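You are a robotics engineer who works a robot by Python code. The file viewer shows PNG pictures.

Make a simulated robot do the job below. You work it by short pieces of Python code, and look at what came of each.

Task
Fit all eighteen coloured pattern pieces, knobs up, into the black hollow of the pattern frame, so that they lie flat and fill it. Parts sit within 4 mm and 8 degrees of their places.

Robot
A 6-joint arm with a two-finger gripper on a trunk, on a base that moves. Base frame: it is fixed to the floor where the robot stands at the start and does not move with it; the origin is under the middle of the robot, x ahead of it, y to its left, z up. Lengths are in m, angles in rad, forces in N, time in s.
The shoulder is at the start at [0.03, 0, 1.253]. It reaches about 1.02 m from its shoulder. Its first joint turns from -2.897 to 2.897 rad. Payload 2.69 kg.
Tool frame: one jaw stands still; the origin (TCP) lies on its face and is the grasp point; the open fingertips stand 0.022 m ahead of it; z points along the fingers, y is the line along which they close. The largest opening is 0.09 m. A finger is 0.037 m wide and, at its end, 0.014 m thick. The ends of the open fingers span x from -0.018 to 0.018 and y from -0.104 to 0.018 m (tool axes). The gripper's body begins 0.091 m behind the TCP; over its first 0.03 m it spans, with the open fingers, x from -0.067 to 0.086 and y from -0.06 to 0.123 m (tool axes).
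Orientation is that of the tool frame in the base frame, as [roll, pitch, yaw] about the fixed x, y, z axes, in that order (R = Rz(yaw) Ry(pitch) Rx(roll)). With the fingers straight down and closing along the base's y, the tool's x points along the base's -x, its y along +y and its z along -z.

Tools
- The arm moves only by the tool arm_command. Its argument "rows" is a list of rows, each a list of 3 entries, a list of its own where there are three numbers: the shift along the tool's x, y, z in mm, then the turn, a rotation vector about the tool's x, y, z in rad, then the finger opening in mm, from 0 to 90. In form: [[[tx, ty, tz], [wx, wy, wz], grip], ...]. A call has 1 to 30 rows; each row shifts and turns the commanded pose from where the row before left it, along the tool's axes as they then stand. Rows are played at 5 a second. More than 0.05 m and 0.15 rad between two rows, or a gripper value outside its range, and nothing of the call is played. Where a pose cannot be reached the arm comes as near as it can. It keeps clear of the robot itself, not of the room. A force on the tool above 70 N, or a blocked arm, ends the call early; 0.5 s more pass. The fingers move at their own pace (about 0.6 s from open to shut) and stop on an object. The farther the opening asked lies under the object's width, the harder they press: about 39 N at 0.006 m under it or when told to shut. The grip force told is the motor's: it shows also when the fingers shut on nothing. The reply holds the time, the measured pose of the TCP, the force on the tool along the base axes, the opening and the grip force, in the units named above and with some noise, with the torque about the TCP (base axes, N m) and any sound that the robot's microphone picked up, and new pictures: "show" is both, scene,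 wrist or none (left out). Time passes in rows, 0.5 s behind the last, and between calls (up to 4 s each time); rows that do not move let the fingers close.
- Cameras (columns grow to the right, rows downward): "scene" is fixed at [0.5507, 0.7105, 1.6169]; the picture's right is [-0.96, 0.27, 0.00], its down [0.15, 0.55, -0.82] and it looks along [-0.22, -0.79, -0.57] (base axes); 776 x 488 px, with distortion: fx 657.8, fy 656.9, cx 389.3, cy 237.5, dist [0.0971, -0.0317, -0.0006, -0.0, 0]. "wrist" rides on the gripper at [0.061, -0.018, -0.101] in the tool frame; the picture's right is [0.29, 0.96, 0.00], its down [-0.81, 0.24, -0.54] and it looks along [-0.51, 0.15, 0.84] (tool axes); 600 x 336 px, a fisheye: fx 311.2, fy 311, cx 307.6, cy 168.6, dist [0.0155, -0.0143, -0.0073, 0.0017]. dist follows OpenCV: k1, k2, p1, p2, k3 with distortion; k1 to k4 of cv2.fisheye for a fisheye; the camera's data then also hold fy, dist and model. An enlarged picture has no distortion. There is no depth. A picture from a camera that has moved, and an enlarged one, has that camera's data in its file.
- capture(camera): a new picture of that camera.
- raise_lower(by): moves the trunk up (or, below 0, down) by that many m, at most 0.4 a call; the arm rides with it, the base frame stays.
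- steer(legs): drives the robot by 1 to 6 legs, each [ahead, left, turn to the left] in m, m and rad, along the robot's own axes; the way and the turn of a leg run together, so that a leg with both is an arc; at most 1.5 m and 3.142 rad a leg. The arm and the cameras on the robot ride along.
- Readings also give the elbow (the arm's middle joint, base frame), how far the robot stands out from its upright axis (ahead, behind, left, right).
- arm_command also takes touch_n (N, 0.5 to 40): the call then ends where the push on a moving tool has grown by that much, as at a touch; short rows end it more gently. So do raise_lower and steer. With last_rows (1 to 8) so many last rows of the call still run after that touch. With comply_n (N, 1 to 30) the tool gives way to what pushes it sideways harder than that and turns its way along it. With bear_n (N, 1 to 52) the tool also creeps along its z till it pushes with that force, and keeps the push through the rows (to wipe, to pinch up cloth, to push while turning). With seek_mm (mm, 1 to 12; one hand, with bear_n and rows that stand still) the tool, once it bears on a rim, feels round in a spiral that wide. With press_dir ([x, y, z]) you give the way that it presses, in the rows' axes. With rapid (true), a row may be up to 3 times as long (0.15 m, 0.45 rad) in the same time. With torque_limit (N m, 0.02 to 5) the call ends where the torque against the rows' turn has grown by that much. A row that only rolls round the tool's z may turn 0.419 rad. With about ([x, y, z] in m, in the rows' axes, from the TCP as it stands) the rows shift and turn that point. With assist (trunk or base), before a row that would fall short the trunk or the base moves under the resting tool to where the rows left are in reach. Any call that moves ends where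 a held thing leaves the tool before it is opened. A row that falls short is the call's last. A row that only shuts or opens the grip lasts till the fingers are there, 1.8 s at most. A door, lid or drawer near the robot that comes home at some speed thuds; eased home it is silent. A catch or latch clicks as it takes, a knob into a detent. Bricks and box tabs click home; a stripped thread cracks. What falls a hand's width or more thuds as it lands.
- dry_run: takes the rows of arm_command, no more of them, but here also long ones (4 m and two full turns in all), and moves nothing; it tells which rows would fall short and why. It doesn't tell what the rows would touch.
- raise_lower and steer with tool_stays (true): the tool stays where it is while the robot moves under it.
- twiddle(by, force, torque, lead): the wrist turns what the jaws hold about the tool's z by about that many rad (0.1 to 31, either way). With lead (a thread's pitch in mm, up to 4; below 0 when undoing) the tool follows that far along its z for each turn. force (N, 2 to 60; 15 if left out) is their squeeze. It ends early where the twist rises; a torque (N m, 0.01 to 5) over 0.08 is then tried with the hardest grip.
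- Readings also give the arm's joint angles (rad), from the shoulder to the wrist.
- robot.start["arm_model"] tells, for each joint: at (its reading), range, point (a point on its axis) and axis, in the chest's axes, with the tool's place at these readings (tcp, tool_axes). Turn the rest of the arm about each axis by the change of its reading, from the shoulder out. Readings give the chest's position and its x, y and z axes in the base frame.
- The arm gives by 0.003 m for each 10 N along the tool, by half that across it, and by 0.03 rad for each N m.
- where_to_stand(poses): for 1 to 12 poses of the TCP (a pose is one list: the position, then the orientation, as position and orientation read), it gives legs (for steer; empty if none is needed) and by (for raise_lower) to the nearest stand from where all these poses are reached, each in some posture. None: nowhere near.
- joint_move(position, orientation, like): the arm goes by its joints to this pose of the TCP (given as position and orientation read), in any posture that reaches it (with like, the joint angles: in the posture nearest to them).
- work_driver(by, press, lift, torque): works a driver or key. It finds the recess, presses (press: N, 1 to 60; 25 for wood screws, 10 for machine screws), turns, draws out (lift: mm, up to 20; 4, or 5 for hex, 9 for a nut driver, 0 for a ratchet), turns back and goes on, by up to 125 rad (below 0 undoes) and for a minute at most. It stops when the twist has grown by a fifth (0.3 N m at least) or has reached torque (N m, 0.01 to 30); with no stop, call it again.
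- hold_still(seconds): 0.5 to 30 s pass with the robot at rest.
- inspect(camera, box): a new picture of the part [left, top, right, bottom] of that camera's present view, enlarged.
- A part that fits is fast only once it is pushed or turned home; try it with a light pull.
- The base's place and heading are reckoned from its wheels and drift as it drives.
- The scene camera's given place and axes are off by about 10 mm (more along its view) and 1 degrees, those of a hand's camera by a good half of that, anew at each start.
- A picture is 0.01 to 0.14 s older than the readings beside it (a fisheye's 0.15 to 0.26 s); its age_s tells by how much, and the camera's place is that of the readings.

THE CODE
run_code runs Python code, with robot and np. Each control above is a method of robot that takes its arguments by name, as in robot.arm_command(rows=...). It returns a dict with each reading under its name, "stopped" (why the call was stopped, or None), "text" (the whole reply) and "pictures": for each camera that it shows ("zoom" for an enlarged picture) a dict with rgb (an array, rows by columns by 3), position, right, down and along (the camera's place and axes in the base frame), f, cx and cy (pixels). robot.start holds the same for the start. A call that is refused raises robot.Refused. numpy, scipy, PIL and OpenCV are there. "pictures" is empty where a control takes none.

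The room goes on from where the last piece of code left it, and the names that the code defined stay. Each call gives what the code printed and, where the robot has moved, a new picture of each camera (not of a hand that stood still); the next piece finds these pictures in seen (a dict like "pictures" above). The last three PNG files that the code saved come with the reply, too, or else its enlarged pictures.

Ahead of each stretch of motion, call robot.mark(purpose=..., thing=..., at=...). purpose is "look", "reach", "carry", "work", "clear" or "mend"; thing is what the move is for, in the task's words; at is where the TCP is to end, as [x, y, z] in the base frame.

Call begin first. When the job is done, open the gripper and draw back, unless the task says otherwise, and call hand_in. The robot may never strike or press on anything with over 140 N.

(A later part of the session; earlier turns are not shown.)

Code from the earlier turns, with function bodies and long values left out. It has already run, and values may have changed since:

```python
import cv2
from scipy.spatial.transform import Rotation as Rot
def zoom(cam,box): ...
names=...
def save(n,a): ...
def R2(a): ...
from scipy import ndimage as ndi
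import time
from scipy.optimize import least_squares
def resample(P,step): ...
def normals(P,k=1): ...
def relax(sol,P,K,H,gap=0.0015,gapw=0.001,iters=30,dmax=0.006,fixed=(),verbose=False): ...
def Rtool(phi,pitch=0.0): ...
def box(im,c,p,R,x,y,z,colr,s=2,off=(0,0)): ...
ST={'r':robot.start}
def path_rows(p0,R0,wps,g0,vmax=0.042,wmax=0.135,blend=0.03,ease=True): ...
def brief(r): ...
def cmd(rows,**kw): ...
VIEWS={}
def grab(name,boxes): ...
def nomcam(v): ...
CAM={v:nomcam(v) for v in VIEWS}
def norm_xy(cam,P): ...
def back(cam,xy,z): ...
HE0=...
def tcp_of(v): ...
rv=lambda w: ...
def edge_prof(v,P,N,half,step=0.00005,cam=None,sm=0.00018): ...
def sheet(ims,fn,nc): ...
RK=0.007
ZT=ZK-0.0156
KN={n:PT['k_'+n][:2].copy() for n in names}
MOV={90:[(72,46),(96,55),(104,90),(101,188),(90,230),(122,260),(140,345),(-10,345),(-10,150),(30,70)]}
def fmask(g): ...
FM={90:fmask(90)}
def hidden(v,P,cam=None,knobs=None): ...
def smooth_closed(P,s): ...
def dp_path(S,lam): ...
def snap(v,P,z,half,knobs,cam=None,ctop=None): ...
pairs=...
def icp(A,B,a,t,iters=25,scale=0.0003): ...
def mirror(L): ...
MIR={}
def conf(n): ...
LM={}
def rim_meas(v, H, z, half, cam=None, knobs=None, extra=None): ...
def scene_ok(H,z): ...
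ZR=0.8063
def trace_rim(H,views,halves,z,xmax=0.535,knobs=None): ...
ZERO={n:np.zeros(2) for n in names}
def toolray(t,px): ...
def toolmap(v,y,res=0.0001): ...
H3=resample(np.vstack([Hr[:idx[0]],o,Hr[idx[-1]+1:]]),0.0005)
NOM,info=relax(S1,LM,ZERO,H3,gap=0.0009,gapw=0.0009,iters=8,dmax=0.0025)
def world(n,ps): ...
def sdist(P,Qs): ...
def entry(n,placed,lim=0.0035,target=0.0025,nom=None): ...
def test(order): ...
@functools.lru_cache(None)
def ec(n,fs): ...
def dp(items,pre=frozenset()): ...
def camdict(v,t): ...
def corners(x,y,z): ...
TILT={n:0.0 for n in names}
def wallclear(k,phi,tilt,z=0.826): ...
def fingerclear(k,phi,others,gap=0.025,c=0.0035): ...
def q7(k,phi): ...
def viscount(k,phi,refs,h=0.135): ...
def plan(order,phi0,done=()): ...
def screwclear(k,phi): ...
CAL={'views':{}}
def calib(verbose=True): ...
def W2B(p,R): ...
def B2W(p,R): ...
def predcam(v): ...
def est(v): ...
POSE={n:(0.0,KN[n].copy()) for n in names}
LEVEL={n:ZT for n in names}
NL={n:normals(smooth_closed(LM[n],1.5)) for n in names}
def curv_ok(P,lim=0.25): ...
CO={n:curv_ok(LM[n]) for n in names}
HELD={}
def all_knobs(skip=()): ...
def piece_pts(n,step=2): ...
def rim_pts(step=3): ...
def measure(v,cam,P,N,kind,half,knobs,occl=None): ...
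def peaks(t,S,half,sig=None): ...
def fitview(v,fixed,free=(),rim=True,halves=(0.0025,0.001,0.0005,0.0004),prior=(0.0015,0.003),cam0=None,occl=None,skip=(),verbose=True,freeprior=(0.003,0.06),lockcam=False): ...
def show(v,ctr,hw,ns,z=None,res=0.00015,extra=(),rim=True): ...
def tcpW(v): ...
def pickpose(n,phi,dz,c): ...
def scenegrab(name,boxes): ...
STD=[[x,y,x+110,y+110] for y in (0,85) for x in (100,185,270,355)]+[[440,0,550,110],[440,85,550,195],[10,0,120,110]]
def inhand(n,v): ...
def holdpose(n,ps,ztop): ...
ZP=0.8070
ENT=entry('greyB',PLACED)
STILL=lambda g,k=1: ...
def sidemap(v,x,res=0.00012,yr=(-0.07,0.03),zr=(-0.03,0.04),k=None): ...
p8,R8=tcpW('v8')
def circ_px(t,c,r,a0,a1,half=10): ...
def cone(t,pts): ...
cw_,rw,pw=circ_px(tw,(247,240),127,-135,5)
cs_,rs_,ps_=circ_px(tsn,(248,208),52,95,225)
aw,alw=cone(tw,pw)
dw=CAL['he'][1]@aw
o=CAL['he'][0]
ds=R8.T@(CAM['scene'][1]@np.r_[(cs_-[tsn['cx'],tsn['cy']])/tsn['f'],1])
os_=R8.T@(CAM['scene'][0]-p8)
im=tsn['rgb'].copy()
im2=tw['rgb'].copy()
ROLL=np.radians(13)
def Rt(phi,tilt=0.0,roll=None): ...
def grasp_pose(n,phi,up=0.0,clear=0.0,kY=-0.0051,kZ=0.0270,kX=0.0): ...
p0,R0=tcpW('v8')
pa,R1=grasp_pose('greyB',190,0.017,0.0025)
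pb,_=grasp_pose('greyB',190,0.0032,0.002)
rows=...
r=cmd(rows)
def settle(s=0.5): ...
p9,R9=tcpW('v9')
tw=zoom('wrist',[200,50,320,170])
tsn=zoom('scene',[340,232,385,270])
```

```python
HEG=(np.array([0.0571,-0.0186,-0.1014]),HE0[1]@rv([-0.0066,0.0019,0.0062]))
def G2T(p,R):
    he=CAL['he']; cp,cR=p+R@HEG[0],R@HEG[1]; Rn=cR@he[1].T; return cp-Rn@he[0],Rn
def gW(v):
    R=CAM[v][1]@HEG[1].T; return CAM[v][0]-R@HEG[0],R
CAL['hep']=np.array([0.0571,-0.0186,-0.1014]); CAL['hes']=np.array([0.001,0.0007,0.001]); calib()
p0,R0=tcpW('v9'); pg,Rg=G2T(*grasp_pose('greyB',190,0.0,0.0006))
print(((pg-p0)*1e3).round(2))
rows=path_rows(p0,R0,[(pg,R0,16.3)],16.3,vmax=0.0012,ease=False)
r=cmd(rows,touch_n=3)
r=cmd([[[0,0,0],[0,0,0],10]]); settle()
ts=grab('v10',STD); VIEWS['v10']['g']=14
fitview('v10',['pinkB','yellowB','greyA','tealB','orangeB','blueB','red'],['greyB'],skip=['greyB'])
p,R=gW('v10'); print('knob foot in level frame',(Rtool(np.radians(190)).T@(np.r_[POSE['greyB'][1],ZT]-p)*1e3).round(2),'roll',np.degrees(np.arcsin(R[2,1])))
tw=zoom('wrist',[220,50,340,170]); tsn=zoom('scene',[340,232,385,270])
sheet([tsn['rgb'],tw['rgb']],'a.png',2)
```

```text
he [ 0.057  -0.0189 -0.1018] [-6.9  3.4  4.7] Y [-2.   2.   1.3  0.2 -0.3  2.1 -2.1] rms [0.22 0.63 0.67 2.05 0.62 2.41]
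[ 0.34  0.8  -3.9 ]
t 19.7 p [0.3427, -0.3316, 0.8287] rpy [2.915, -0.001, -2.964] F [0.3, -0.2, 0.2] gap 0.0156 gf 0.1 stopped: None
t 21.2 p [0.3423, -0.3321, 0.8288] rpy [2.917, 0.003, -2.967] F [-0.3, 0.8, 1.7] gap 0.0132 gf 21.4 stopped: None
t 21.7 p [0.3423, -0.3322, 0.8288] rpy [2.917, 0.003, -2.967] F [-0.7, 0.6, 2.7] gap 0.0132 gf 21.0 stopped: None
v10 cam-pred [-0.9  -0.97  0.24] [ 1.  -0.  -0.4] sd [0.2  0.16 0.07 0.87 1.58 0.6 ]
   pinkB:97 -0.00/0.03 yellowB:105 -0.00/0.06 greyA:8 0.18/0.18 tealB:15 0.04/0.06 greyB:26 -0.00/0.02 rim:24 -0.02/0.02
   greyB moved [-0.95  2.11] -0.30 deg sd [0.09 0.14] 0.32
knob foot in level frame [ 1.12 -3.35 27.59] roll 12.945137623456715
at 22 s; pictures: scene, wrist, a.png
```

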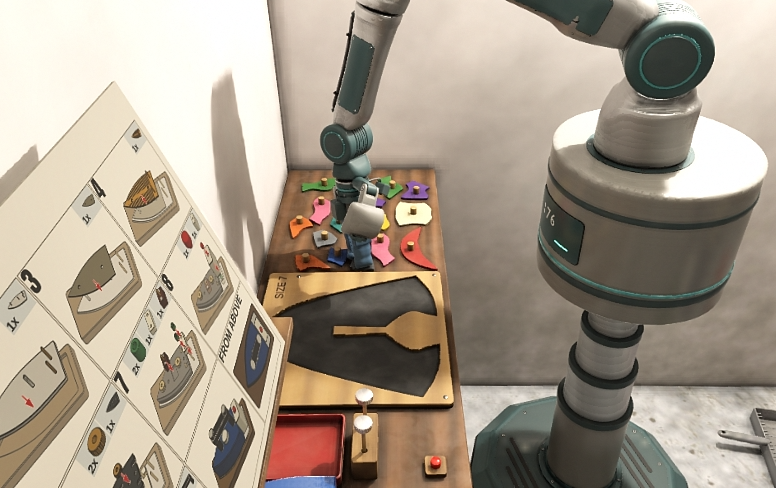

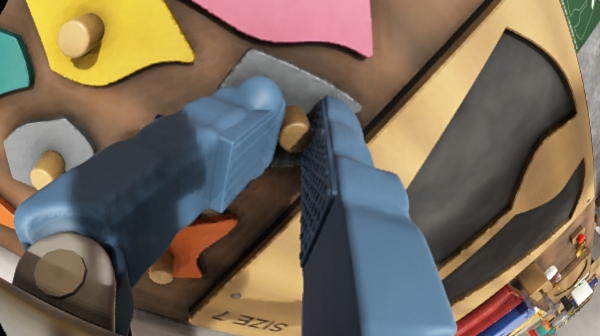

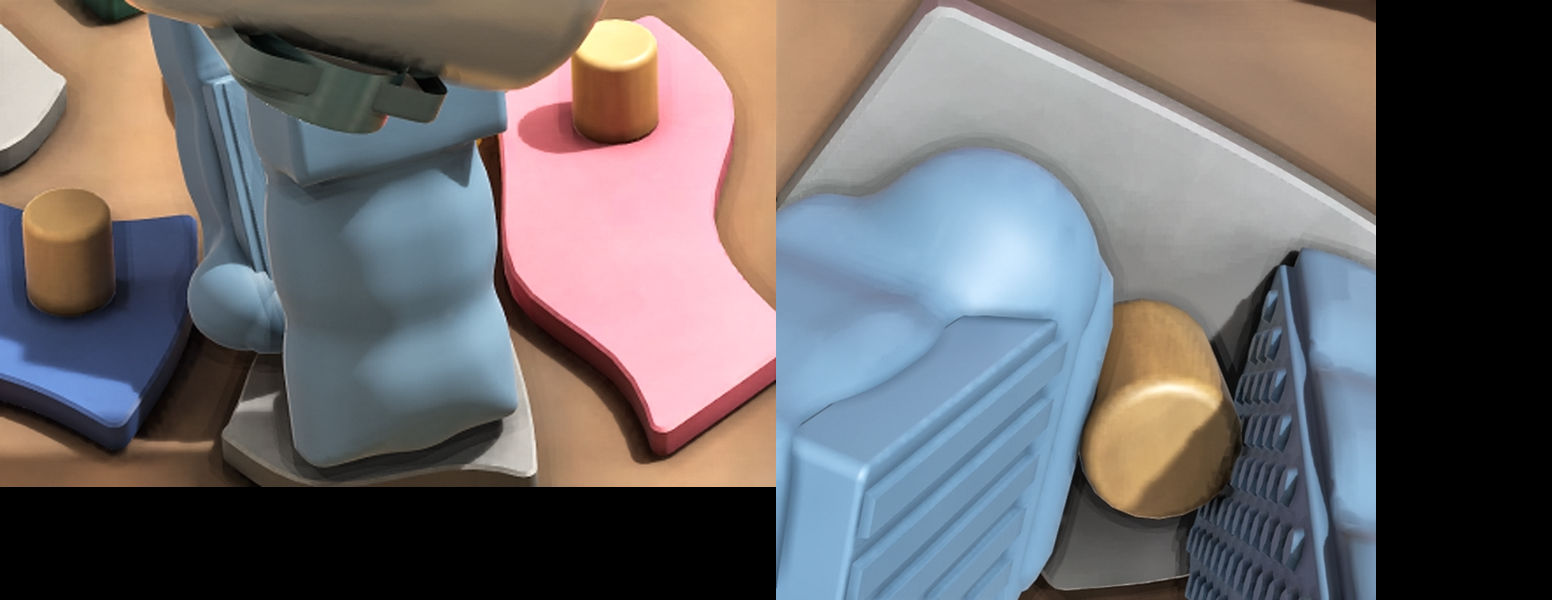

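```python
p0,R0=tcpW('v10'); inhand('greyB','v10'); print(HELD)
robot.mark(purpose='carry',thing='light grey pattern piece',at=W2B(*holdpose('greyB',NOM['greyB'],ZP))[0].tolist())
r=cmd(path_rows(p0,R0,[(p0+[0,0,0.010],R0,10)],10,vmax=0.004,ease=False)); settle()
ts=grab('v11',STD); VIEWS['v11']['g']=14
tw=zoom('wrist',[220,50,340,170]); tsn=zoom('scene',[340,232,385,270])
sheet([tsn['rgb'],tw['rgb']],'a.png',2)
```

```text
{'n': 'greyB', 'k': array([ 0.00113539, -0.00956087,  0.02574041]), 'da': np.float64(2.95463386464327)}
t 22.7 p [0.3411, -0.3342, 0.8389] rpy [2.915, 0.003, -2.965] F [0.1, 0.4, 0.0] gap 0.0127 gf 21.5 stopped: None
t 23.2 p [0.3412, -0.3343, 0.8387] rpy [2.915, 0.003, -2.967] F [1.6, -0.6, -0.5] gap 0.0127 gf 21.3 stopped: None
at 23 s; pictures: scene, wrist, a.png
```

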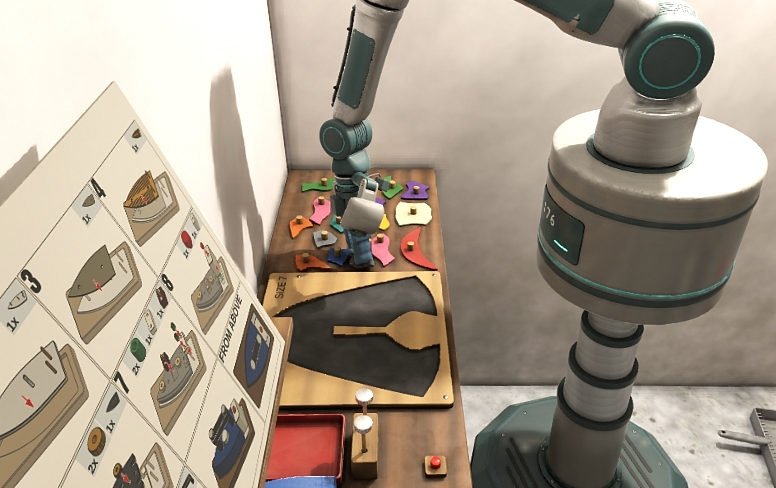

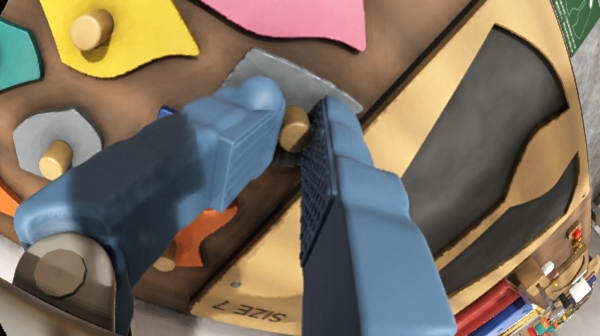

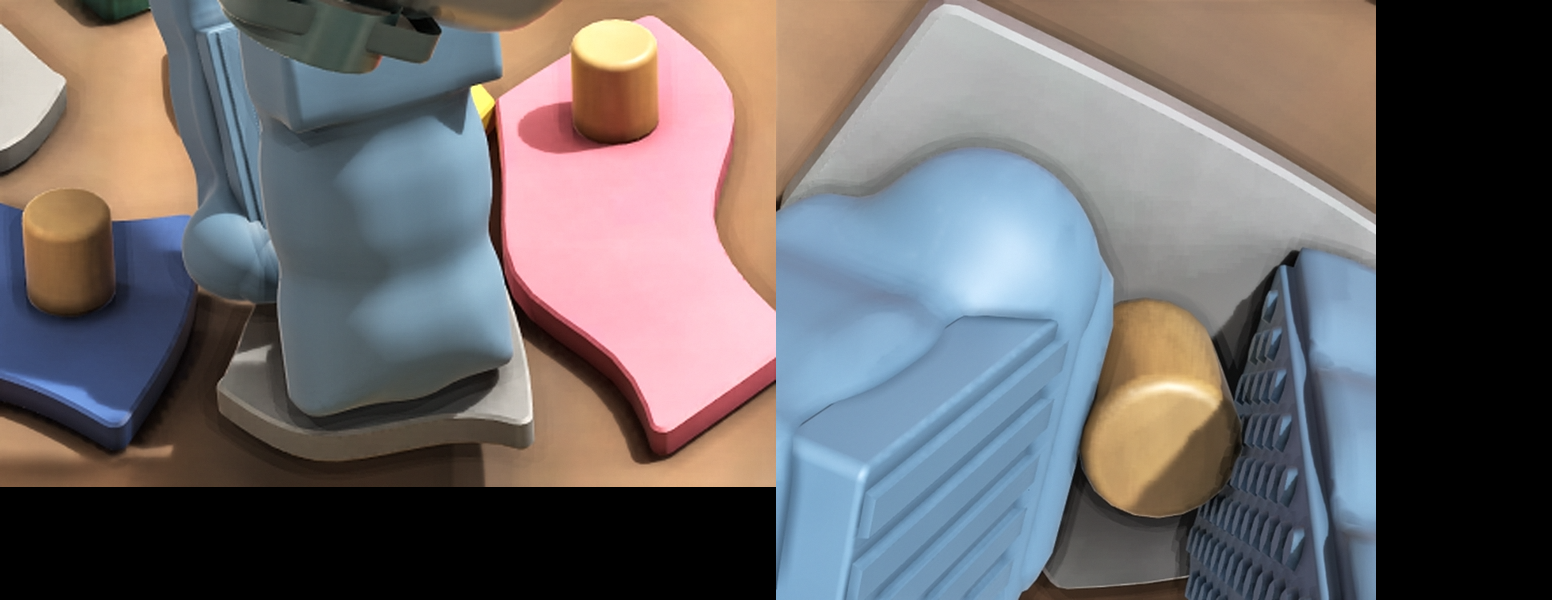

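```python
def held_pts(n,Rp,tp,cam,step=2):
    """model edge points of piece n with pose (Rp,tp): outline, knob foot, knob top, knob sides"""
    m=CO[n].copy(); m[np.arange(len(m))%step!=0]=False
    P=np.c_[LM[n][m],np.full(m.sum(),-0.0005)]; N=np.c_[NL[n][m],np.zeros(m.sum())]
    c=Rp.T@(cam[0]-tp); a0=np.arctan2(c[1],c[0]); out=[(P,N,'piece')]
    a=a0+np.radians(np.linspace(-80,80,33)); U=np.c_[np.cos(a),np.sin(a),0*a]; out.append((U*RK,U,'foot'))
    a=a0+np.pi+np.radians(np.linspace(-85,85,35)); U=np.c_[np.cos(a),np.sin(a),0*a]; out.append((U*RK+[0,0,0.0154],U,'top'))
    return out
def fitheld(v,n,Rp,tp,halves=(0.0015,0.0008,0.0004,0.0004),prior=(0.0015,0.04),cam=None,verbose=True,occl=None):
    cam=cam or CAM[v]; R0_,t0_=Rp.copy(),tp.copy()
    for half in halves:
        obs=[]
        for Pl,Nl,kind in held_pts(n,Rp,tp,cam):
            P=Pl@Rp.T+tp; N=Nl@Rp.T
            if kind=='piece':
                m=measure(v,cam,P,N,'piece',half,[np.r_[tp+Rp[:,2]*0.016]],occl)
                if m is None: continue
                idx,t,S=m; e,w=peaks(t,S,half); d=P[idx]-cam[0]; tn=(d*N[idx]).sum(1)/np.abs(d@Rp[:,2]); w=w*np.where(tn>-0.1,1,0.6)
            else:
                idx=np.nonzero(~hidden(v,P,cam)&~hidden(v,P+N*0.0006,cam))[0]
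                if len(idx)<3: continue
                t,c,g,ok=edge_prof(v,P[idx],N[idx],half+0.0005,cam=cam,sm=0.00012); S=np.sqrt(g/120.)*ok[:,None]; e,w=peaks(t,S,half); w=w*1.0
            k=w>0.02
            if k.sum()>=3: obs.append((kind,norm_xy(cam,P[idx][k]+N[idx][k]*e[k,None]),Pl[idx][k],Nl[idx][k],w[k]))
        sg=max(half/5,0.00007)
        def un(x): return rv(x[3:])@Rp,tp+x[:3]
        def res(x,split=False):
            R,t=un(x); cl=(R.T@(cam[0]-t),R.T@cam[1]); r=[]
            for kind,xy,P,N,w in obs:
                e=((back(cl,xy,P[:,2])-P)*N).sum(1); r.append(e if split else np.sign(e)*np.sqrt(np.log1p((e/sg)**2)*w)*0.5)
            if split: return r
            piv=np.array([0,0,0.013])
            return np.concatenate(r+[(t+R@piv-t0_-R0_@piv)/prior[0],Rot.from_matrix(R@R0_.T).as_rotvec()/prior[1]])
        s=least_squares(res,np.zeros(6),x_scale=[1e-3]*3+[0.03]*3,max_nfev=30); rs=res(s.x,True); Rp,tp=un(s.x)
    sd=np.sqrt(np.diag(np.linalg.inv(s.jac.T@s.jac)))
    if verbose: print('held',n,'moved',((tp-t0_)*1e3).round(2),np.degrees(Rot.from_matrix(Rp@R0_.T).as_rotvec()).round(2),'sd',(sd[:3]*1e3).round(2),np.degrees(sd[3:]).round(2),' '.join('%s:%d %.2f/%.2f'%(o[0],o[4].sum(),np.median(e)*1e3,np.median(np.abs(e))*1e3) for o,e in zip(obs,rs)))
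    return Rp,tp
def P3D(n): return rv([0,0,POSE[n][0]]),np.r_[POSE[n][1],LEVEL[n]]
def tocam(v,Rp,tp): c=CAM[v]; return c[1].T@Rp,c[1].T@(tp-c[0])
def fromcam(cam,Rc,tc): return cam[1]@Rc,cam[0]+cam[1]@tc
def held_occl(n,Rp,tp):
    poly=(LM[n]+NL[n]*0.0012)[::3].astype(np.float32)*1000
    def f(P,cam):
        c=Rp.T@(cam[0]-tp); Q=(P-tp)@Rp; bad=np.zeros(len(P),bool)
        for z in (0,-0.006):
            s=(z-c[2])/(Q[:,2]-c[2]); X=(c+(Q-c)*s[:,None])[:,:2]*1000
            near=np.nonzero((np.abs(X)<100).all(1))[0]
            for i in near: bad[i]|=cv2.pointPolygonTest(poly,(float(X[i,0]),float(X[i,1])),False)>=0
        return bad
    return f
def heldpts_w(n,Rp,tp):
    a=np.radians(np.arange(0,360,10)); U=np.c_[np.cos(a),np.sin(a),0*a]*RK
    return np.vstack([np.c_[LM[n][::3],np.full(len(LM[n][::3]),-0.0005)],U,U+[0,0,0.0154]])@Rp.T+tp
n='greyB'
Rp,tp=fitheld('v10',n,*P3D(n)); HC_=tocam('v10',Rp,tp)
c0=predcam('v11'); Rq,tq=fromcam(c0,*HC_)
fitview('v11',['pinkB','yellowB','greyA','tealB','orangeB','blueB','red'],skip=['greyB'],occl=held_occl(n,Rq,tq))
Rq,tq=fitheld('v11',n,*fromcam(CAM['v11'],*HC_)); print('normal',np.degrees(Rq[:2,2]).round(2),tq.round(4))
save('a.png',show('v11',tq[:2]+[-0.01,0],0.04,[],z=tq[2],res=0.0001,extra=[(heldpts_w(n,Rq,tq),(255,0,0))],rim=False))
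for v in ('v8','v9','v10','v11'): print(v,(tcpW(v)[0]*1e3).round(2),(B2W(*tcp_of(v))[0]*1e3).round(2),(Rot.from_matrix(tcpW(v)[1]@Rt(np.radians(190)).T).as_rotvec()*1e3).round(1),VIEWS[v]['r']['joint angles'])
```

```text
held greyB moved [-0.24 -0.03  1.12] [1.31 0.63 0.15] sd [0.07 0.17 0.23] [1.35 0.5  0.25] piece:40 0.00/0.01 foot:7 0.00/0.06 top:5 0.01/0.01
v11 cam-pred [ 0.54 -0.22  0.4 ] [ 2.4 -0.1 -0.5] sd [0.22 0.19 0.07 0.96 1.62 0.57]
   pinkB:93 -0.00/0.02 yellowB:111 -0.00/0.06 greyA:7 -0.05/0.19 tealB:25 0.04/0.09 rim:27 -0.02/0.03
held greyB moved [-1.25  0.21  1.61] [ 1.21  0.84 -0.65] sd [0.09 0.17 0.28] [1.47 0.52 0.3 ] piece:34 -0.00/0.02 foot:4 -0.02/0.11 top:3 0.03/0.03
normal [ 1.47 -2.69] [ 0.3419 -0.339   0.8134]
v8 [ 341.44 -333.35  842.31] [ 341.52 -333.19  841.33] [-230.1  -37.6   -9.7] [0.34, 1.0, 0.0, 1.915, -0.028, 0.222, -0.476]
v9 [ 342.62 -335.56  831.8 ] [ 342.84 -334.82  832.64] [ 0.8  0.8 -1.2] [0.433, 1.063, 0.0, 1.798, 0.442, 0.445, -1.021]
v10 [ 343.52 -334.74  828.35] [ 344.4  -333.84  828.06] [-0.9 -3.3 -2.6] [0.431, 1.072, 0.0, 1.794, 0.452, 0.438, -1.03]
v11 [ 343.86 -335.59  837.86] [ 343.29 -335.56  837.34] [ 1.8 -3.  -1.9] [0.433, 1.051, 0.0, 1.805, 0.443, 0.449, -1.023]
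at 23 s; pictures: a.png
```

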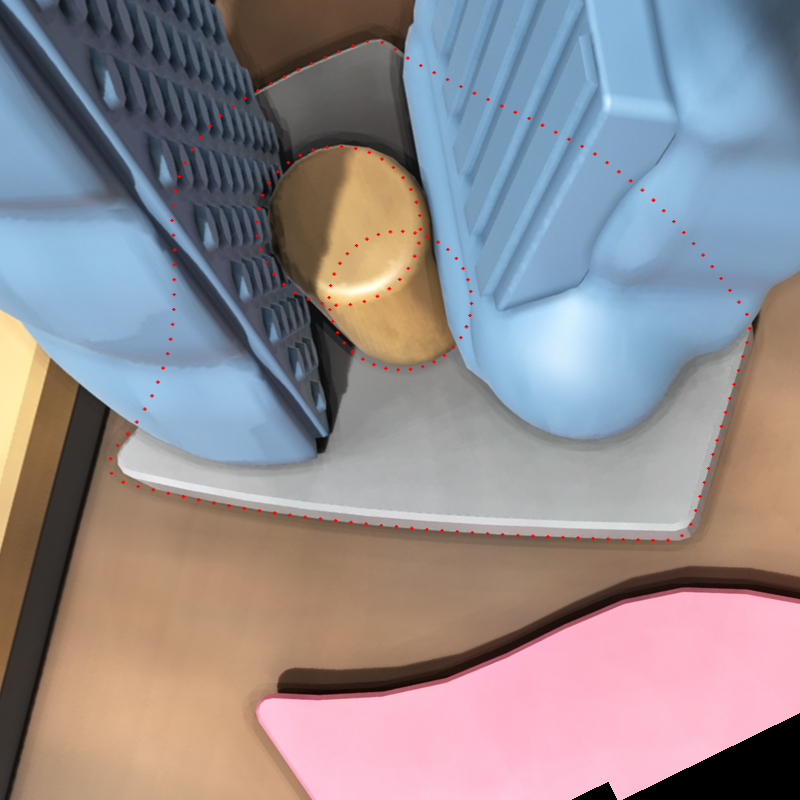

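```python
def holdpose(n,ps,ztop,HCk=None):
    """tool pose that puts the held piece (pose HELD['R'],HELD['t'] in the tool) level at the planar pose ps"""
    Rw=rv([0,0,ps[0]]); R=Rw@HELD['R'].T; return np.r_[ps[1],ztop]-R@HELD['t'],R
def sethand(v,n,Rp,tp):
    p,R=tcpW(v); HELD.clear(); HELD.update(n=n,R=R.T@Rp,t=R.T@(tp-p),cam=tocam(v,Rp,tp))
sethand('v10','greyB',*P3D('greyB'))
p0,R0=tcpW('v11')
ph,Rh=holdpose('greyB',ENT[0],ZP+0.010)
wps=[(p0+[0,0,0.032],R0,10),(ph+[0,0,0.025],Rh,10),(ph,Rh,10)]
rows=path_rows(p0,R0,wps,10,vmax=0.025,blend=0.015)
print(len(rows),ph.round(4))
r=cmd(rows); settle()
ts=grab('v12',STD); VIEWS['v12']['g']=14; VIEWS['v12']['target']=(ph,Rh)
tw=zoom('wrist',[220,50,340,170]); tsn=zoom('scene',[385,255,450,300])
sheet([tsn['rgb'],tw['rgb']],'a.png',2)
```

```text
10 [ 0.2667 -0.2217  0.8442]
t 25.5 p [0.2644, -0.2177, 0.8447] rpy [2.914, -0.003, -2.672] F [0.3, 1.1, -0.1] gap 0.0127 gf 21.2 stopped: None
t 26.0 p [0.2644, -0.2178, 0.845] rpy [2.914, -0.003, -2.672] F [-0.2, -0.1, 0.6] gap 0.0127 gf 21.4 stopped: None
at 26 s; pictures: scene, wrist, a.png
```

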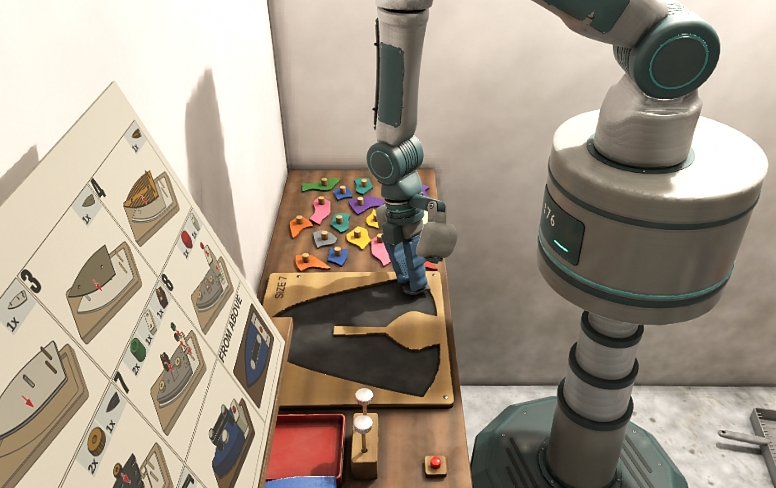

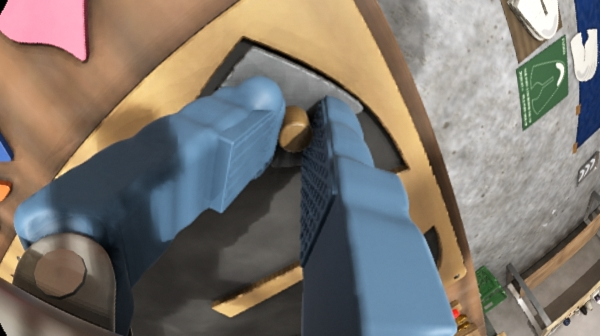

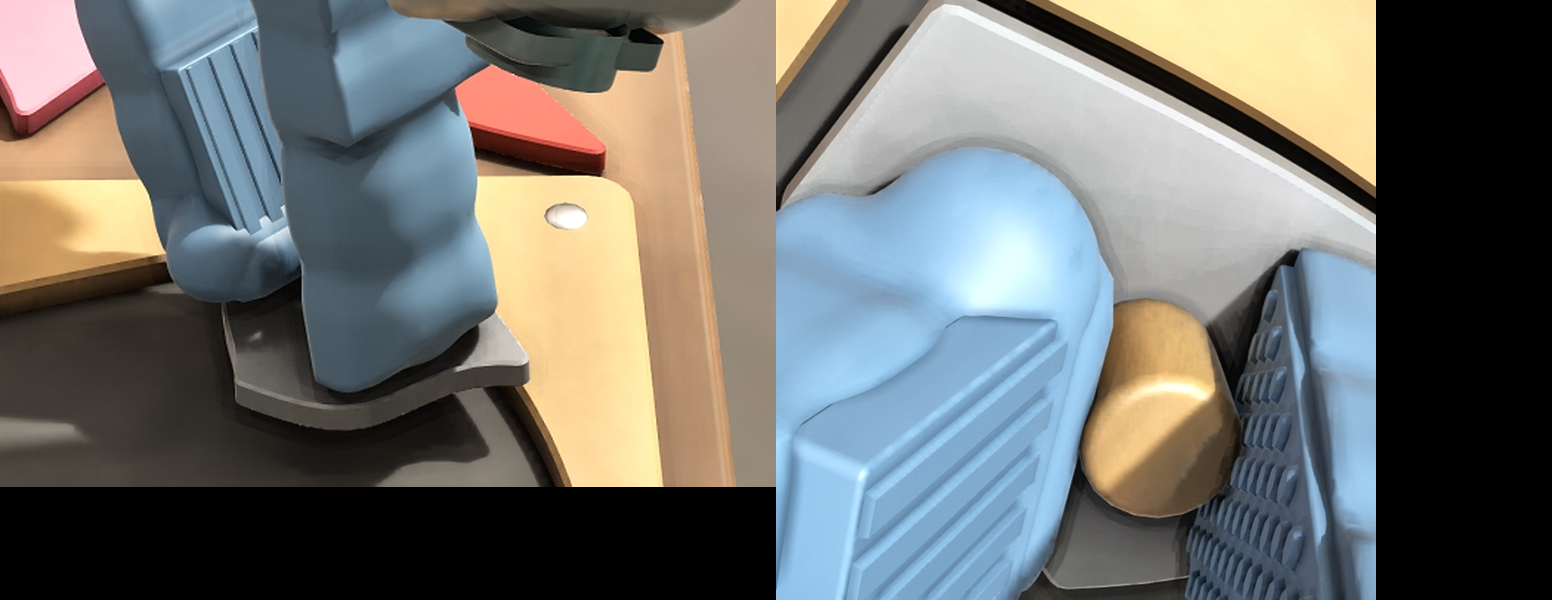

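```python
from scipy.signal import find_peaks
for v,n in (('v9','greyB'),('v9','pinkB'),('v9','yellowB'),('v12','pinkB')):
    if v=='v12':
        c0=predcam('v12'); Rq,tq=fromcam(c0,*HELD['cam'])
        fitview('v12',['pinkB','blueB'],skip=['greyB'],occl=held_occl('greyB',Rq,tq))
    P,N=piece_pts(n,1); ok=~hidden(v,P)&~hidden(v,P+N*0.003)&~hidden(v,P-N*0.002)
    t,c,g,ok2=edge_prof(v,P,N,0.004,step=0.00003,sm=0.00007); ok&=ok2
    d=P-CAM[v][0]; tn=(d[:,:2]*N[:,:2]).sum(1)/-d[:,2]
    for lo in np.arange(-0.6,0.6,0.06):
        m=ok&(tn>lo)&(tn<lo+0.06)
        if m.sum()>12:
            G=np.median(g[m],0); k,_=find_peaks(G,height=12,prominence=8)
            print(v,n,'tn %.2f'%tn[m].mean(),m.sum(),[(round(t[i]*1e3,2),int(G[i])) for i in k])
```

```text
v9 greyB tn -0.20 63 [(np.float64(-1.84), 133), (np.float64(-1.12), 707), (np.float64(-0.76), 49), (np.float64(-0.31), 97), (np.float64(0.29), 50), (np.float64(0.92), 82)]
v9 greyB tn -0.17 23 [(np.float64(-3.73), 25), (np.float64(-1.87), 61), (np.float64(-1.12), 611), (np.float64(-0.43), 114), (np.float64(0.29), 52), (np.float64(0.8), 77)]
v9 pinkB tn 0.09 15 [(np.float64(-0.07), 819), (np.float64(0.47), 841), (np.float64(0.95), 132), (np.float64(1.61), 165), (np.float64(3.11), 430)]
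v9 pinkB tn 0.14 98 [(np.float64(-0.04), 661), (np.float64(0.47), 820), (np.float64(1.19), 104), (np.float64(1.58), 94), (np.float64(2.81), 389)]
v9 pinkB tn 0.22 52 [(np.float64(-0.01), 749), (np.float64(0.47), 814), (np.float64(1.34), 158), (np.float64(1.67), 77), (np.float64(2.24), 287)]
v9 pinkB tn 0.41 50 [(np.float64(-0.37), 140), (np.float64(-0.01), 613), (np.float64(0.11), 321), (np.float64(0.98), 84), (np.float64(1.37), 59)]
v9 yellowB tn -0.22 63 [(np.float64(-0.97), 107), (np.float64(-0.25), 576), (np.float64(0.68), 162), (np.float64(1.46), 51), (np.float64(1.88), 61)]
v9 yellowB tn -0.16 40 [(np.float64(-0.79), 23), (np.float64(-0.07), 497), (np.float64(0.56), 163), (np.float64(1.7), 54), (np.float64(2.39), 62)]
v9 yellowB tn -0.09 24 [(np.float64(-0.7), 23), (np.float64(-0.04), 542), (np.float64(1.16), 59), (np.float64(2.24), 78)]
v9 yellowB tn 0.20 32 [(np.float64(-0.37), 511), (np.float64(0.08), 968), (np.float64(0.44), 72), (np.float64(0.74), 80), (np.float64(1.58), 360)]
v9 yellowB tn 0.27 29 [(np.float64(-0.31), 591), (np.float64(0.08), 783), (np.float64(1.31), 158), (np.float64(1.7), 369)]
v9 yellowB tn 0.32 21 [(np.float64(-0.37), 295), (np.float64(-0.22), 185), (np.float64(-0.01), 651), (np.float64(0.05), 650), (np.float64(0.11), 517), (np.float64(0.44), 69), (np.float64(1.04), 144), (np.float64(1.43), 78)]
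v9 yellowB tn 0.39 20 [(np.float64(-0.34), 135), (np.float64(-0.01), 870), (np.float64(0.62), 68), (np.float64(0.92), 84), (np.float64(1.43), 16)]
v9 yellowB tn 0.52 13 [(np.float64(-0.07), 661), (np.float64(0.62), 417), (np.float64(1.16), 69), (np.float64(2.87), 74)]
v9 yellowB tn 0.55 18 [(np.float64(-0.07), 682), (np.float64(0.41), 413), (np.float64(1.13), 90), (np.float64(2.84), 69)]
v12 cam-pred [-1.52 -0.19  0.01] [-1.4 -0.2 -5.9] sd [0.29 0.37 0.31 2.46 2.24 0.89]
   pinkB:22 0.04/0.05 blueB:3 0.14/0.14 rim:70 -0.03/0.05
v12 pinkB tn -0.49 52 [(np.float64(0.05), 127), (np.float64(0.98), 570), (np.float64(2.93), 213), (np.float64(3.32), 225)]
v12 pinkB tn -0.22 16 [(np.float64(-0.82), 53), (np.float64(-0.04), 586), (np.float64(0.86), 125), (np.float64(1.97), 57), (np.float64(2.87), 62)]
v12 pinkB tn -0.16 22 [(np.float64(-0.91), 68), (np.float64(-0.22), 580), (np.float64(0.38), 126), (np.float64(1.46), 56), (np.float64(2.57), 72)]
v12 pinkB tn 0.28 14 [(np.float64(-0.19), 392), (np.float64(0.29), 722), (np.float64(0.83), 75), (np.float64(1.7), 346), (np.float64(2.42), 45), (np.float64(2.78), 45)]
v12 pinkB tn 0.32 27 [(np.float64(-0.19), 388), (np.float64(0.23), 672), (np.float64(0.95), 83), (np.float64(1.55), 339), (np.float64(2.75), 49)]
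v12 pinkB tn 0.45 20 [(np.float64(0.05), 617), (np.float64(1.04), 253), (np.float64(1.46), 58), (np.float64(2.93), 62)]
v12 pinkB tn 0.50 21 [(np.float64(0.08), 585), (np.float64(0.68), 287), (np.float64(1.61), 44), (np.float64(2.9), 53)]
at 26 s; pictures: none, as the robot has not moved
```

```python
GEO={'piece':(0.0006,0.0042),'rim':(0.001,0.0042)}
def shiftrows(A,sh):
    n,m=A.shape; x=np.clip(np.arange(m)[None,:]+sh[:,None],0,m-1.001); i=x.astype(int); f=x-i; r=np.arange(n)[:,None]
    return A[r,i]*(1-f)+A[r,i+1]*f
def measure(v,cam,P,N,kind,half,knobs,occl=None,up=np.array([0,0,1.]),side=True):
    q=(P-cam[0])@cam[1]; vis=q[:,2]>0.02
    vis&=~hidden(v,P,cam,knobs)&~hidden(v,P-N*0.0015,cam,knobs)&~hidden(v,P+N*0.0008,cam,knobs)
    if v.startswith('scene'):
        uv=norm_xy(cam,P)*657.8+[389.3,237.5]; vis&=~((uv[:,0]<295)&(uv[:,1]>315))
    if occl is not None: vis&=~occl(P,cam)
    idx=np.nonzero(vis)[0]
    if len(idx)<3: return None
    b,hs=GEO[kind]; d=P[idx]-cam[0]; tn=(d*N[idx]).sum(1)/np.abs(d@up)
    step=0.00005; ext=half+0.0032
    t,c,g,ok=edge_prof(v,P[idx],N[idx],ext,step=step,cam=cam,sm=0.00009)
    if ok.sum()<3: return None
    idx,c,g,tn=idx[ok],c[ok],g[ok],tn[ok]
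    t1=-b*(1-np.minimum(tn,1)); t3=-hs*np.minimum(tn,0)
    ch=lambda a:a/np.maximum(np.linalg.norm(a,axis=-1,keepdims=True),1)
    ci=c[:,:8].mean(1)
    if kind=='rim': good=(ci[:,0]>60)&(ci[:,2]<0.88*ci[:,0])&(ci[:,1]>0.66*ci[:,0])
    else: good=np.linalg.norm(ch(ci)-ch(np.median(ci,0)),axis=1)<0.13
    f=np.sqrt(g/np.maximum(np.linalg.norm(ci,axis=1),60)[:,None]+0.02)-np.sqrt(0.02)
    s1,s3=t1/step,t3/step
    w1=np.clip((-t1-0.00015)/0.0002,0,1)[:,None]; w3=(np.clip((t3-0.00025)/0.0002,0,1)*(t3<0.0025)*side)[:,None]
    mi=ndi.maximum_filter1d(f,17,axis=1,mode='nearest'); mo=ndi.maximum_filter1d(f,7,axis=1,mode='nearest')
    S=f+0.8*w1*shiftrows(f,s1)+0.5*w3*shiftrows(f,s3)-0.9*shiftrows(mi,s1-15)-0.35*(tn>-0.02)[:,None]*shiftrows(mo,np.full(len(f),10.))
    k=np.abs(t)<=half+0.0003
    return idx,t[k],np.maximum(S[:,k],0)*good[:,None]
def peaks(t,S,half,sig=None):
    Wn=(np.abs(t)<=half)*np.exp(-0.5*(t/(sig or half*2))**2); k=np.clip((S*Wn).argmax(1),1,len(t)-2); i=np.arange(len(S))
    a,b,c=S[i,k-1],S[i,k],S[i,k+1]; pk=(b>=a)&(b>=c)
    d=np.clip(0.5*(a-c)/np.minimum(a-2*b+c,-1e-6),-0.5,0.5)
    return t[k]+d*(t[1]-t[0]),np.minimum(b/0.7,1)**2*pk*(b>0.15)
def piece_pts(n,step=2):
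    a,t=POSE[n]; m=CO[n].copy(); m[np.arange(len(m))%step!=0]=False
    P=LM[n][m]@R2(a).T+t; N=NL[n][m]@R2(a).T
    return np.c_[P,np.full(len(P),LEVEL[n]-0.0006)],np.c_[N,np.zeros(len(N))]
def scoreimg(v,n,half=0.0015):
    P,N=rim_pts(2) if n=='rim' else piece_pts(n,1); m=measure(v,CAM[v],P,N,'rim' if n=='rim' else 'piece',half,all_knobs())
    im=np.zeros((int((half+0.0003)/0.00005)*2+2,max(len(P),10)),np.float32)
    if m is not None: im[:m[2].shape[1],m[0]]=m[2].T
    im=cv2.cvtColor(np.clip(im*170,0,255).astype(np.uint8),cv2.COLOR_GRAY2RGB); im[im.shape[0]//2-1,::4]=(255,0,0)
    im=cv2.resize(im,(1500,im.shape[0]*2),interpolation=cv2.INTER_NEAREST); cv2.putText(im,v+' '+n,(2,14),0,0.5,(0,255,0),1); return im
sv=POSE['greyB']; POSE['greyB']=(0.0,KN['greyB'].copy())
ims=[scoreimg('v3','greyB'),scoreimg('v3','pinkB'),scoreimg('v9','pinkB'),scoreimg('v3','yellowB'),scoreimg('v9','yellowB'),scoreimg('v2','greenL'),scoreimg('v2','purpleB'),scoreimg('v2','cream'),scoreimg('v2','red'),scoreimg('scene','red'),scoreimg('v12','rim')]
POSE['greyB']=sv
sheet(ims,'a.png',1)
```

```text
at 26 s; pictures: a.png
```

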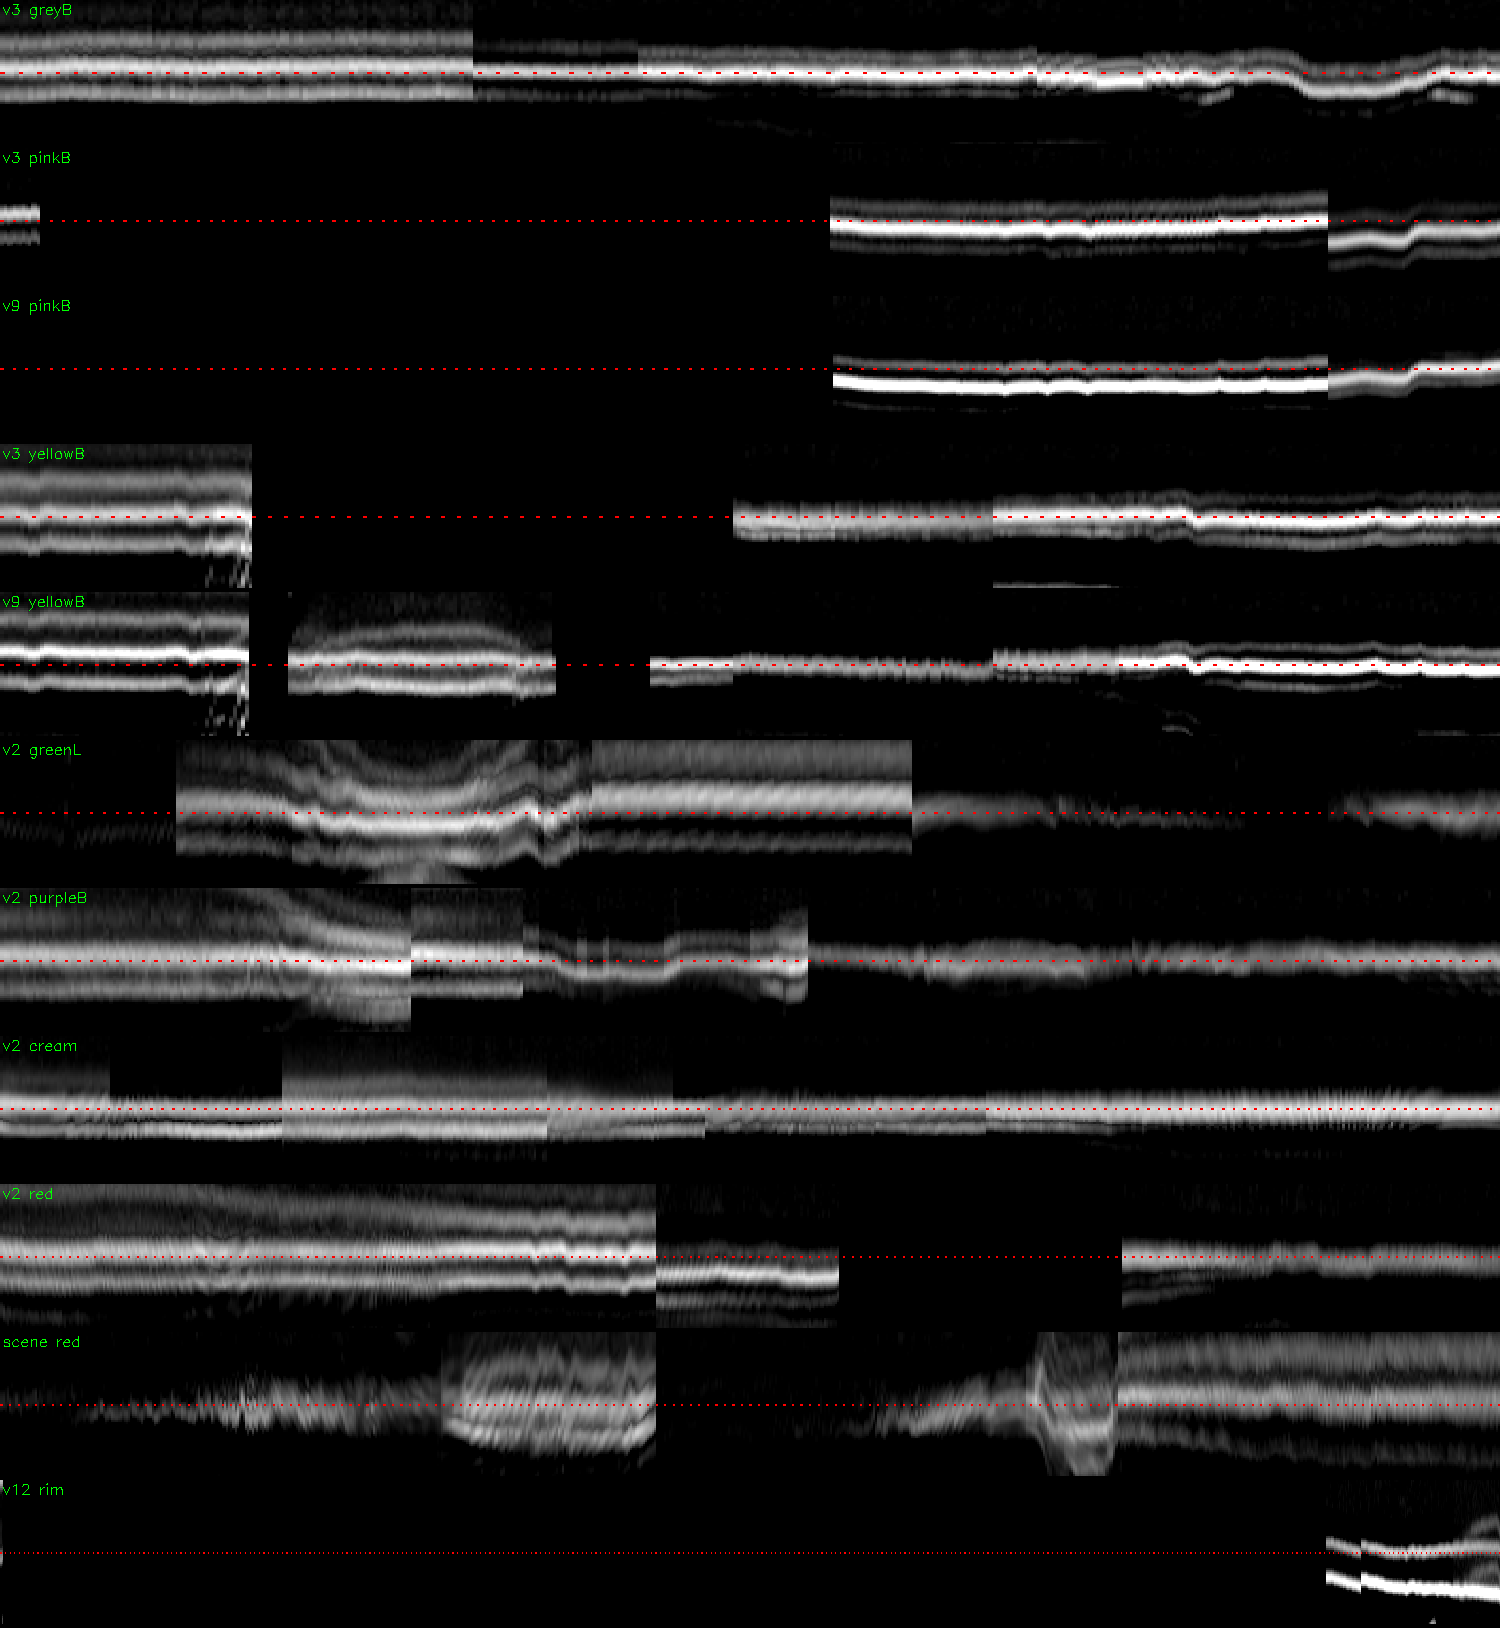

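```python
POSE0={n:POSE[n] for n in names}; POSE0['greyB']=(0.0,KN['greyB'].copy())
cur_greyB=POSE['greyB']; POSE['greyB']=POSE0['greyB']
OV=[('v1',1.0),('v2',1.0),('v3',2.0),('scene',0.5)]
def prof_all(v,P,N,kind,half,knobs):
    m=measure(v,CAM[v],P,N,kind,half,knobs); t=np.arange(-half-0.0032,half+0.0032+1e-9,0.00005); t=t[np.abs(t)<=half+0.0003]
    S=np.zeros((len(P),len(t)))
    if m is not None:
        d=P[m[0]]-CAM[v][0]; rng=np.linalg.norm(d,axis=1)/-d[:,2]; S[m[0]]=m[2]/(1+((rng-1)/0.6)**2)[:,None]
    return t,S
def twin_map(A,B):
    """LM[A] = mirror((LM[B]-t)@R2(a)) point for point"""
    M=mirror(LM[A]); a,t,e,p=icp(M,LM[B],*MIR[(A,B)]); return a,t
TW={(A,B):twin_map(A,B) for A,B in pairs}
def fromB(A,B,X,vec=False):
    a,t=TW[(A,B)]; return ((X-(0 if vec else t))@R2(a))*[1,-1]
def refresh(n):
    NL[n]=normals(smooth_closed(LM[n],1.5)); CO[n]=curv_ok(LM[n])
def refine_pair(A,B,half,views):
    L=LM[B]; N=normals(smooth_closed(L,1.5)); St=0; kn=all_knobs()
    for n,Ln,Nn in ((B,L,N),(A,fromB(A,B,L),fromB(A,B,N,True))):
        a,t=POSE[n]; P=np.c_[Ln@R2(a).T+t,np.full(len(L),LEVEL[n]-0.0006)]; N3=np.c_[Nn@R2(a).T,np.zeros(len(L))]
        for v,w in views:
            tt,S=prof_all(v,P,N3,'piece',half,kn); St=St+w*S**1.5
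    St=ndi.gaussian_filter1d(ndi.gaussian_filter1d(St,1.0,axis=1),0.7,axis=0,mode='wrap')*(np.abs(tt)<=half)
    k=dp_path(St,0.06); W=np.minimum(St[np.arange(len(L)),k],0.3)+1e-6; e=tt[k]
    e=ndi.gaussian_filter1d(e*W,1.5,mode='wrap')/ndi.gaussian_filter1d(W,1.5,mode='wrap')
    L=L+N*e[:,None]; Ls=smooth_closed(L,1.2); L=Ls+smooth_closed(L-Ls,1.2); LM[B]=resample(L,0.0005); refresh(B)
    if A!=B: LM[A]=fromB(A,B,LM[B])[::-1]; refresh(A)
    return e
def fit_piece_multi(n,views,halves=(0.0006,0.0004),verbose=False,knobs=None,occl=None):
    a0,t0=POSE[n]
    for half in halves:
        P,N=piece_pts(n,1); J=[];E=[];Wt=[]
        for v,w in views:
            m=measure(v,CAM[v],P,N,'piece',half,knobs or all_knobs(),occl)
            if m is None: continue
            idx,t,S=m; e,ww=peaks(t,S,half); u=P[idx,:2]-POSE[n][1]; nn=N[idx]
            J.append(np.c_[nn[:,:2],nn[:,1]*u[:,0]-nn[:,0]*u[:,1]]); E.append(e); Wt.append(ww*w)
        if not J: return
        J=np.vstack(J);E=np.concatenate(E);Wt=np.concatenate(Wt); x=np.zeros(3); sg=max(half/4,0.00012)
        for it in range(10):
            w=Wt/(1+((E-J@x)/(sg*(3 if it<3 else 1)))**2); Hs=(J*w[:,None]).T@J+np.diag([1,1,0.03**2])*0.05; x=np.linalg.solve(Hs,(J*w[:,None]).T@E)
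        POSE[n]=(POSE[n][0]+x[2],POSE[n][1]+x[:2])
    if verbose: print(n,'moved',((POSE[n][1]-t0)*1e3).round(2),'%.2f deg'%np.degrees(POSE[n][0]-a0),'w %.0f'%w.sum(),'mad %.2f'%(np.median(np.abs(E-J@x)[Wt>0.1*Wt.max()])*1e3))
t0=time.time()
for it,half in enumerate((0.0009,0.0005)):
    for A,B in pairs:
        e=refine_pair(A,B,half,OV); print(B,'%.2f/%.2f'%(e.mean()*1e3,e.std()*1e3),end='; ')
        for n in {A,B}: fit_piece_multi(n,OV,halves=(0.0005,))
    print(time.time()-t0)
POSE0={n:POSE[n] for n in names}
for half in (0.0009,0.0005):
    N=normals(smooth_closed(H3,1.5)); P=np.c_[H3,np.full(len(H3),ZR)]; N3=np.c_[N,0*N[:,0]]; St=0
    for v,w in OV:
        tt,S=prof_all(v,P,N3,'rim',half,[]); St=St+w*S**1.5
    St=ndi.gaussian_filter1d(St,1.0,axis=1)*(np.abs(tt)<=half); k=dp_path(St,0.06); W=np.minimum(St[np.arange(len(H3)),k],0.3)*curv_ok(H3)+1e-6; e=tt[k]*(W>0.01)
    e=ndi.gaussian_filter1d(e*W,3,mode='wrap')/ndi.gaussian_filter1d(W,3,mode='wrap'); print('rim %.2f/%.2f'%(e.mean()*1e3,e.std()*1e3)); H3=H3+N*e[:,None]
NOM2,info=relax(NOM,LM,ZERO,H3,gap=0.0008,gapw=0.0008,iters=6,dmax=0.002)
```

```text
greyB 0.06/0.11; purpleA 0.03/0.12; pinkB 0.06/0.22; tealB 0.02/0.16; greenB 0.07/0.19; blueA 0.06/0.11; yellowB 0.03/0.08; orangeB -0.11/0.24; red 0.15/0.24; cream 0.08/0.14; 14.574106693267822
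greyB 0.01/0.02; purpleA 0.02/0.04; pinkB -0.04/0.10; tealB -0.00/0.03; greenB -0.01/0.07; blueA 0.00/0.01; yellowB 0.00/0.01; orangeB 0.01/0.03; red -0.01/0.05; cream 0.00/0.01; 27.627764463424683
rim -0.06/0.07
rim 0.00/0.00
gap pp 0.90 sd 0.14  wall 0.86 sd 0.13
at 26 s; pictures: none, as the robot has not moved
```

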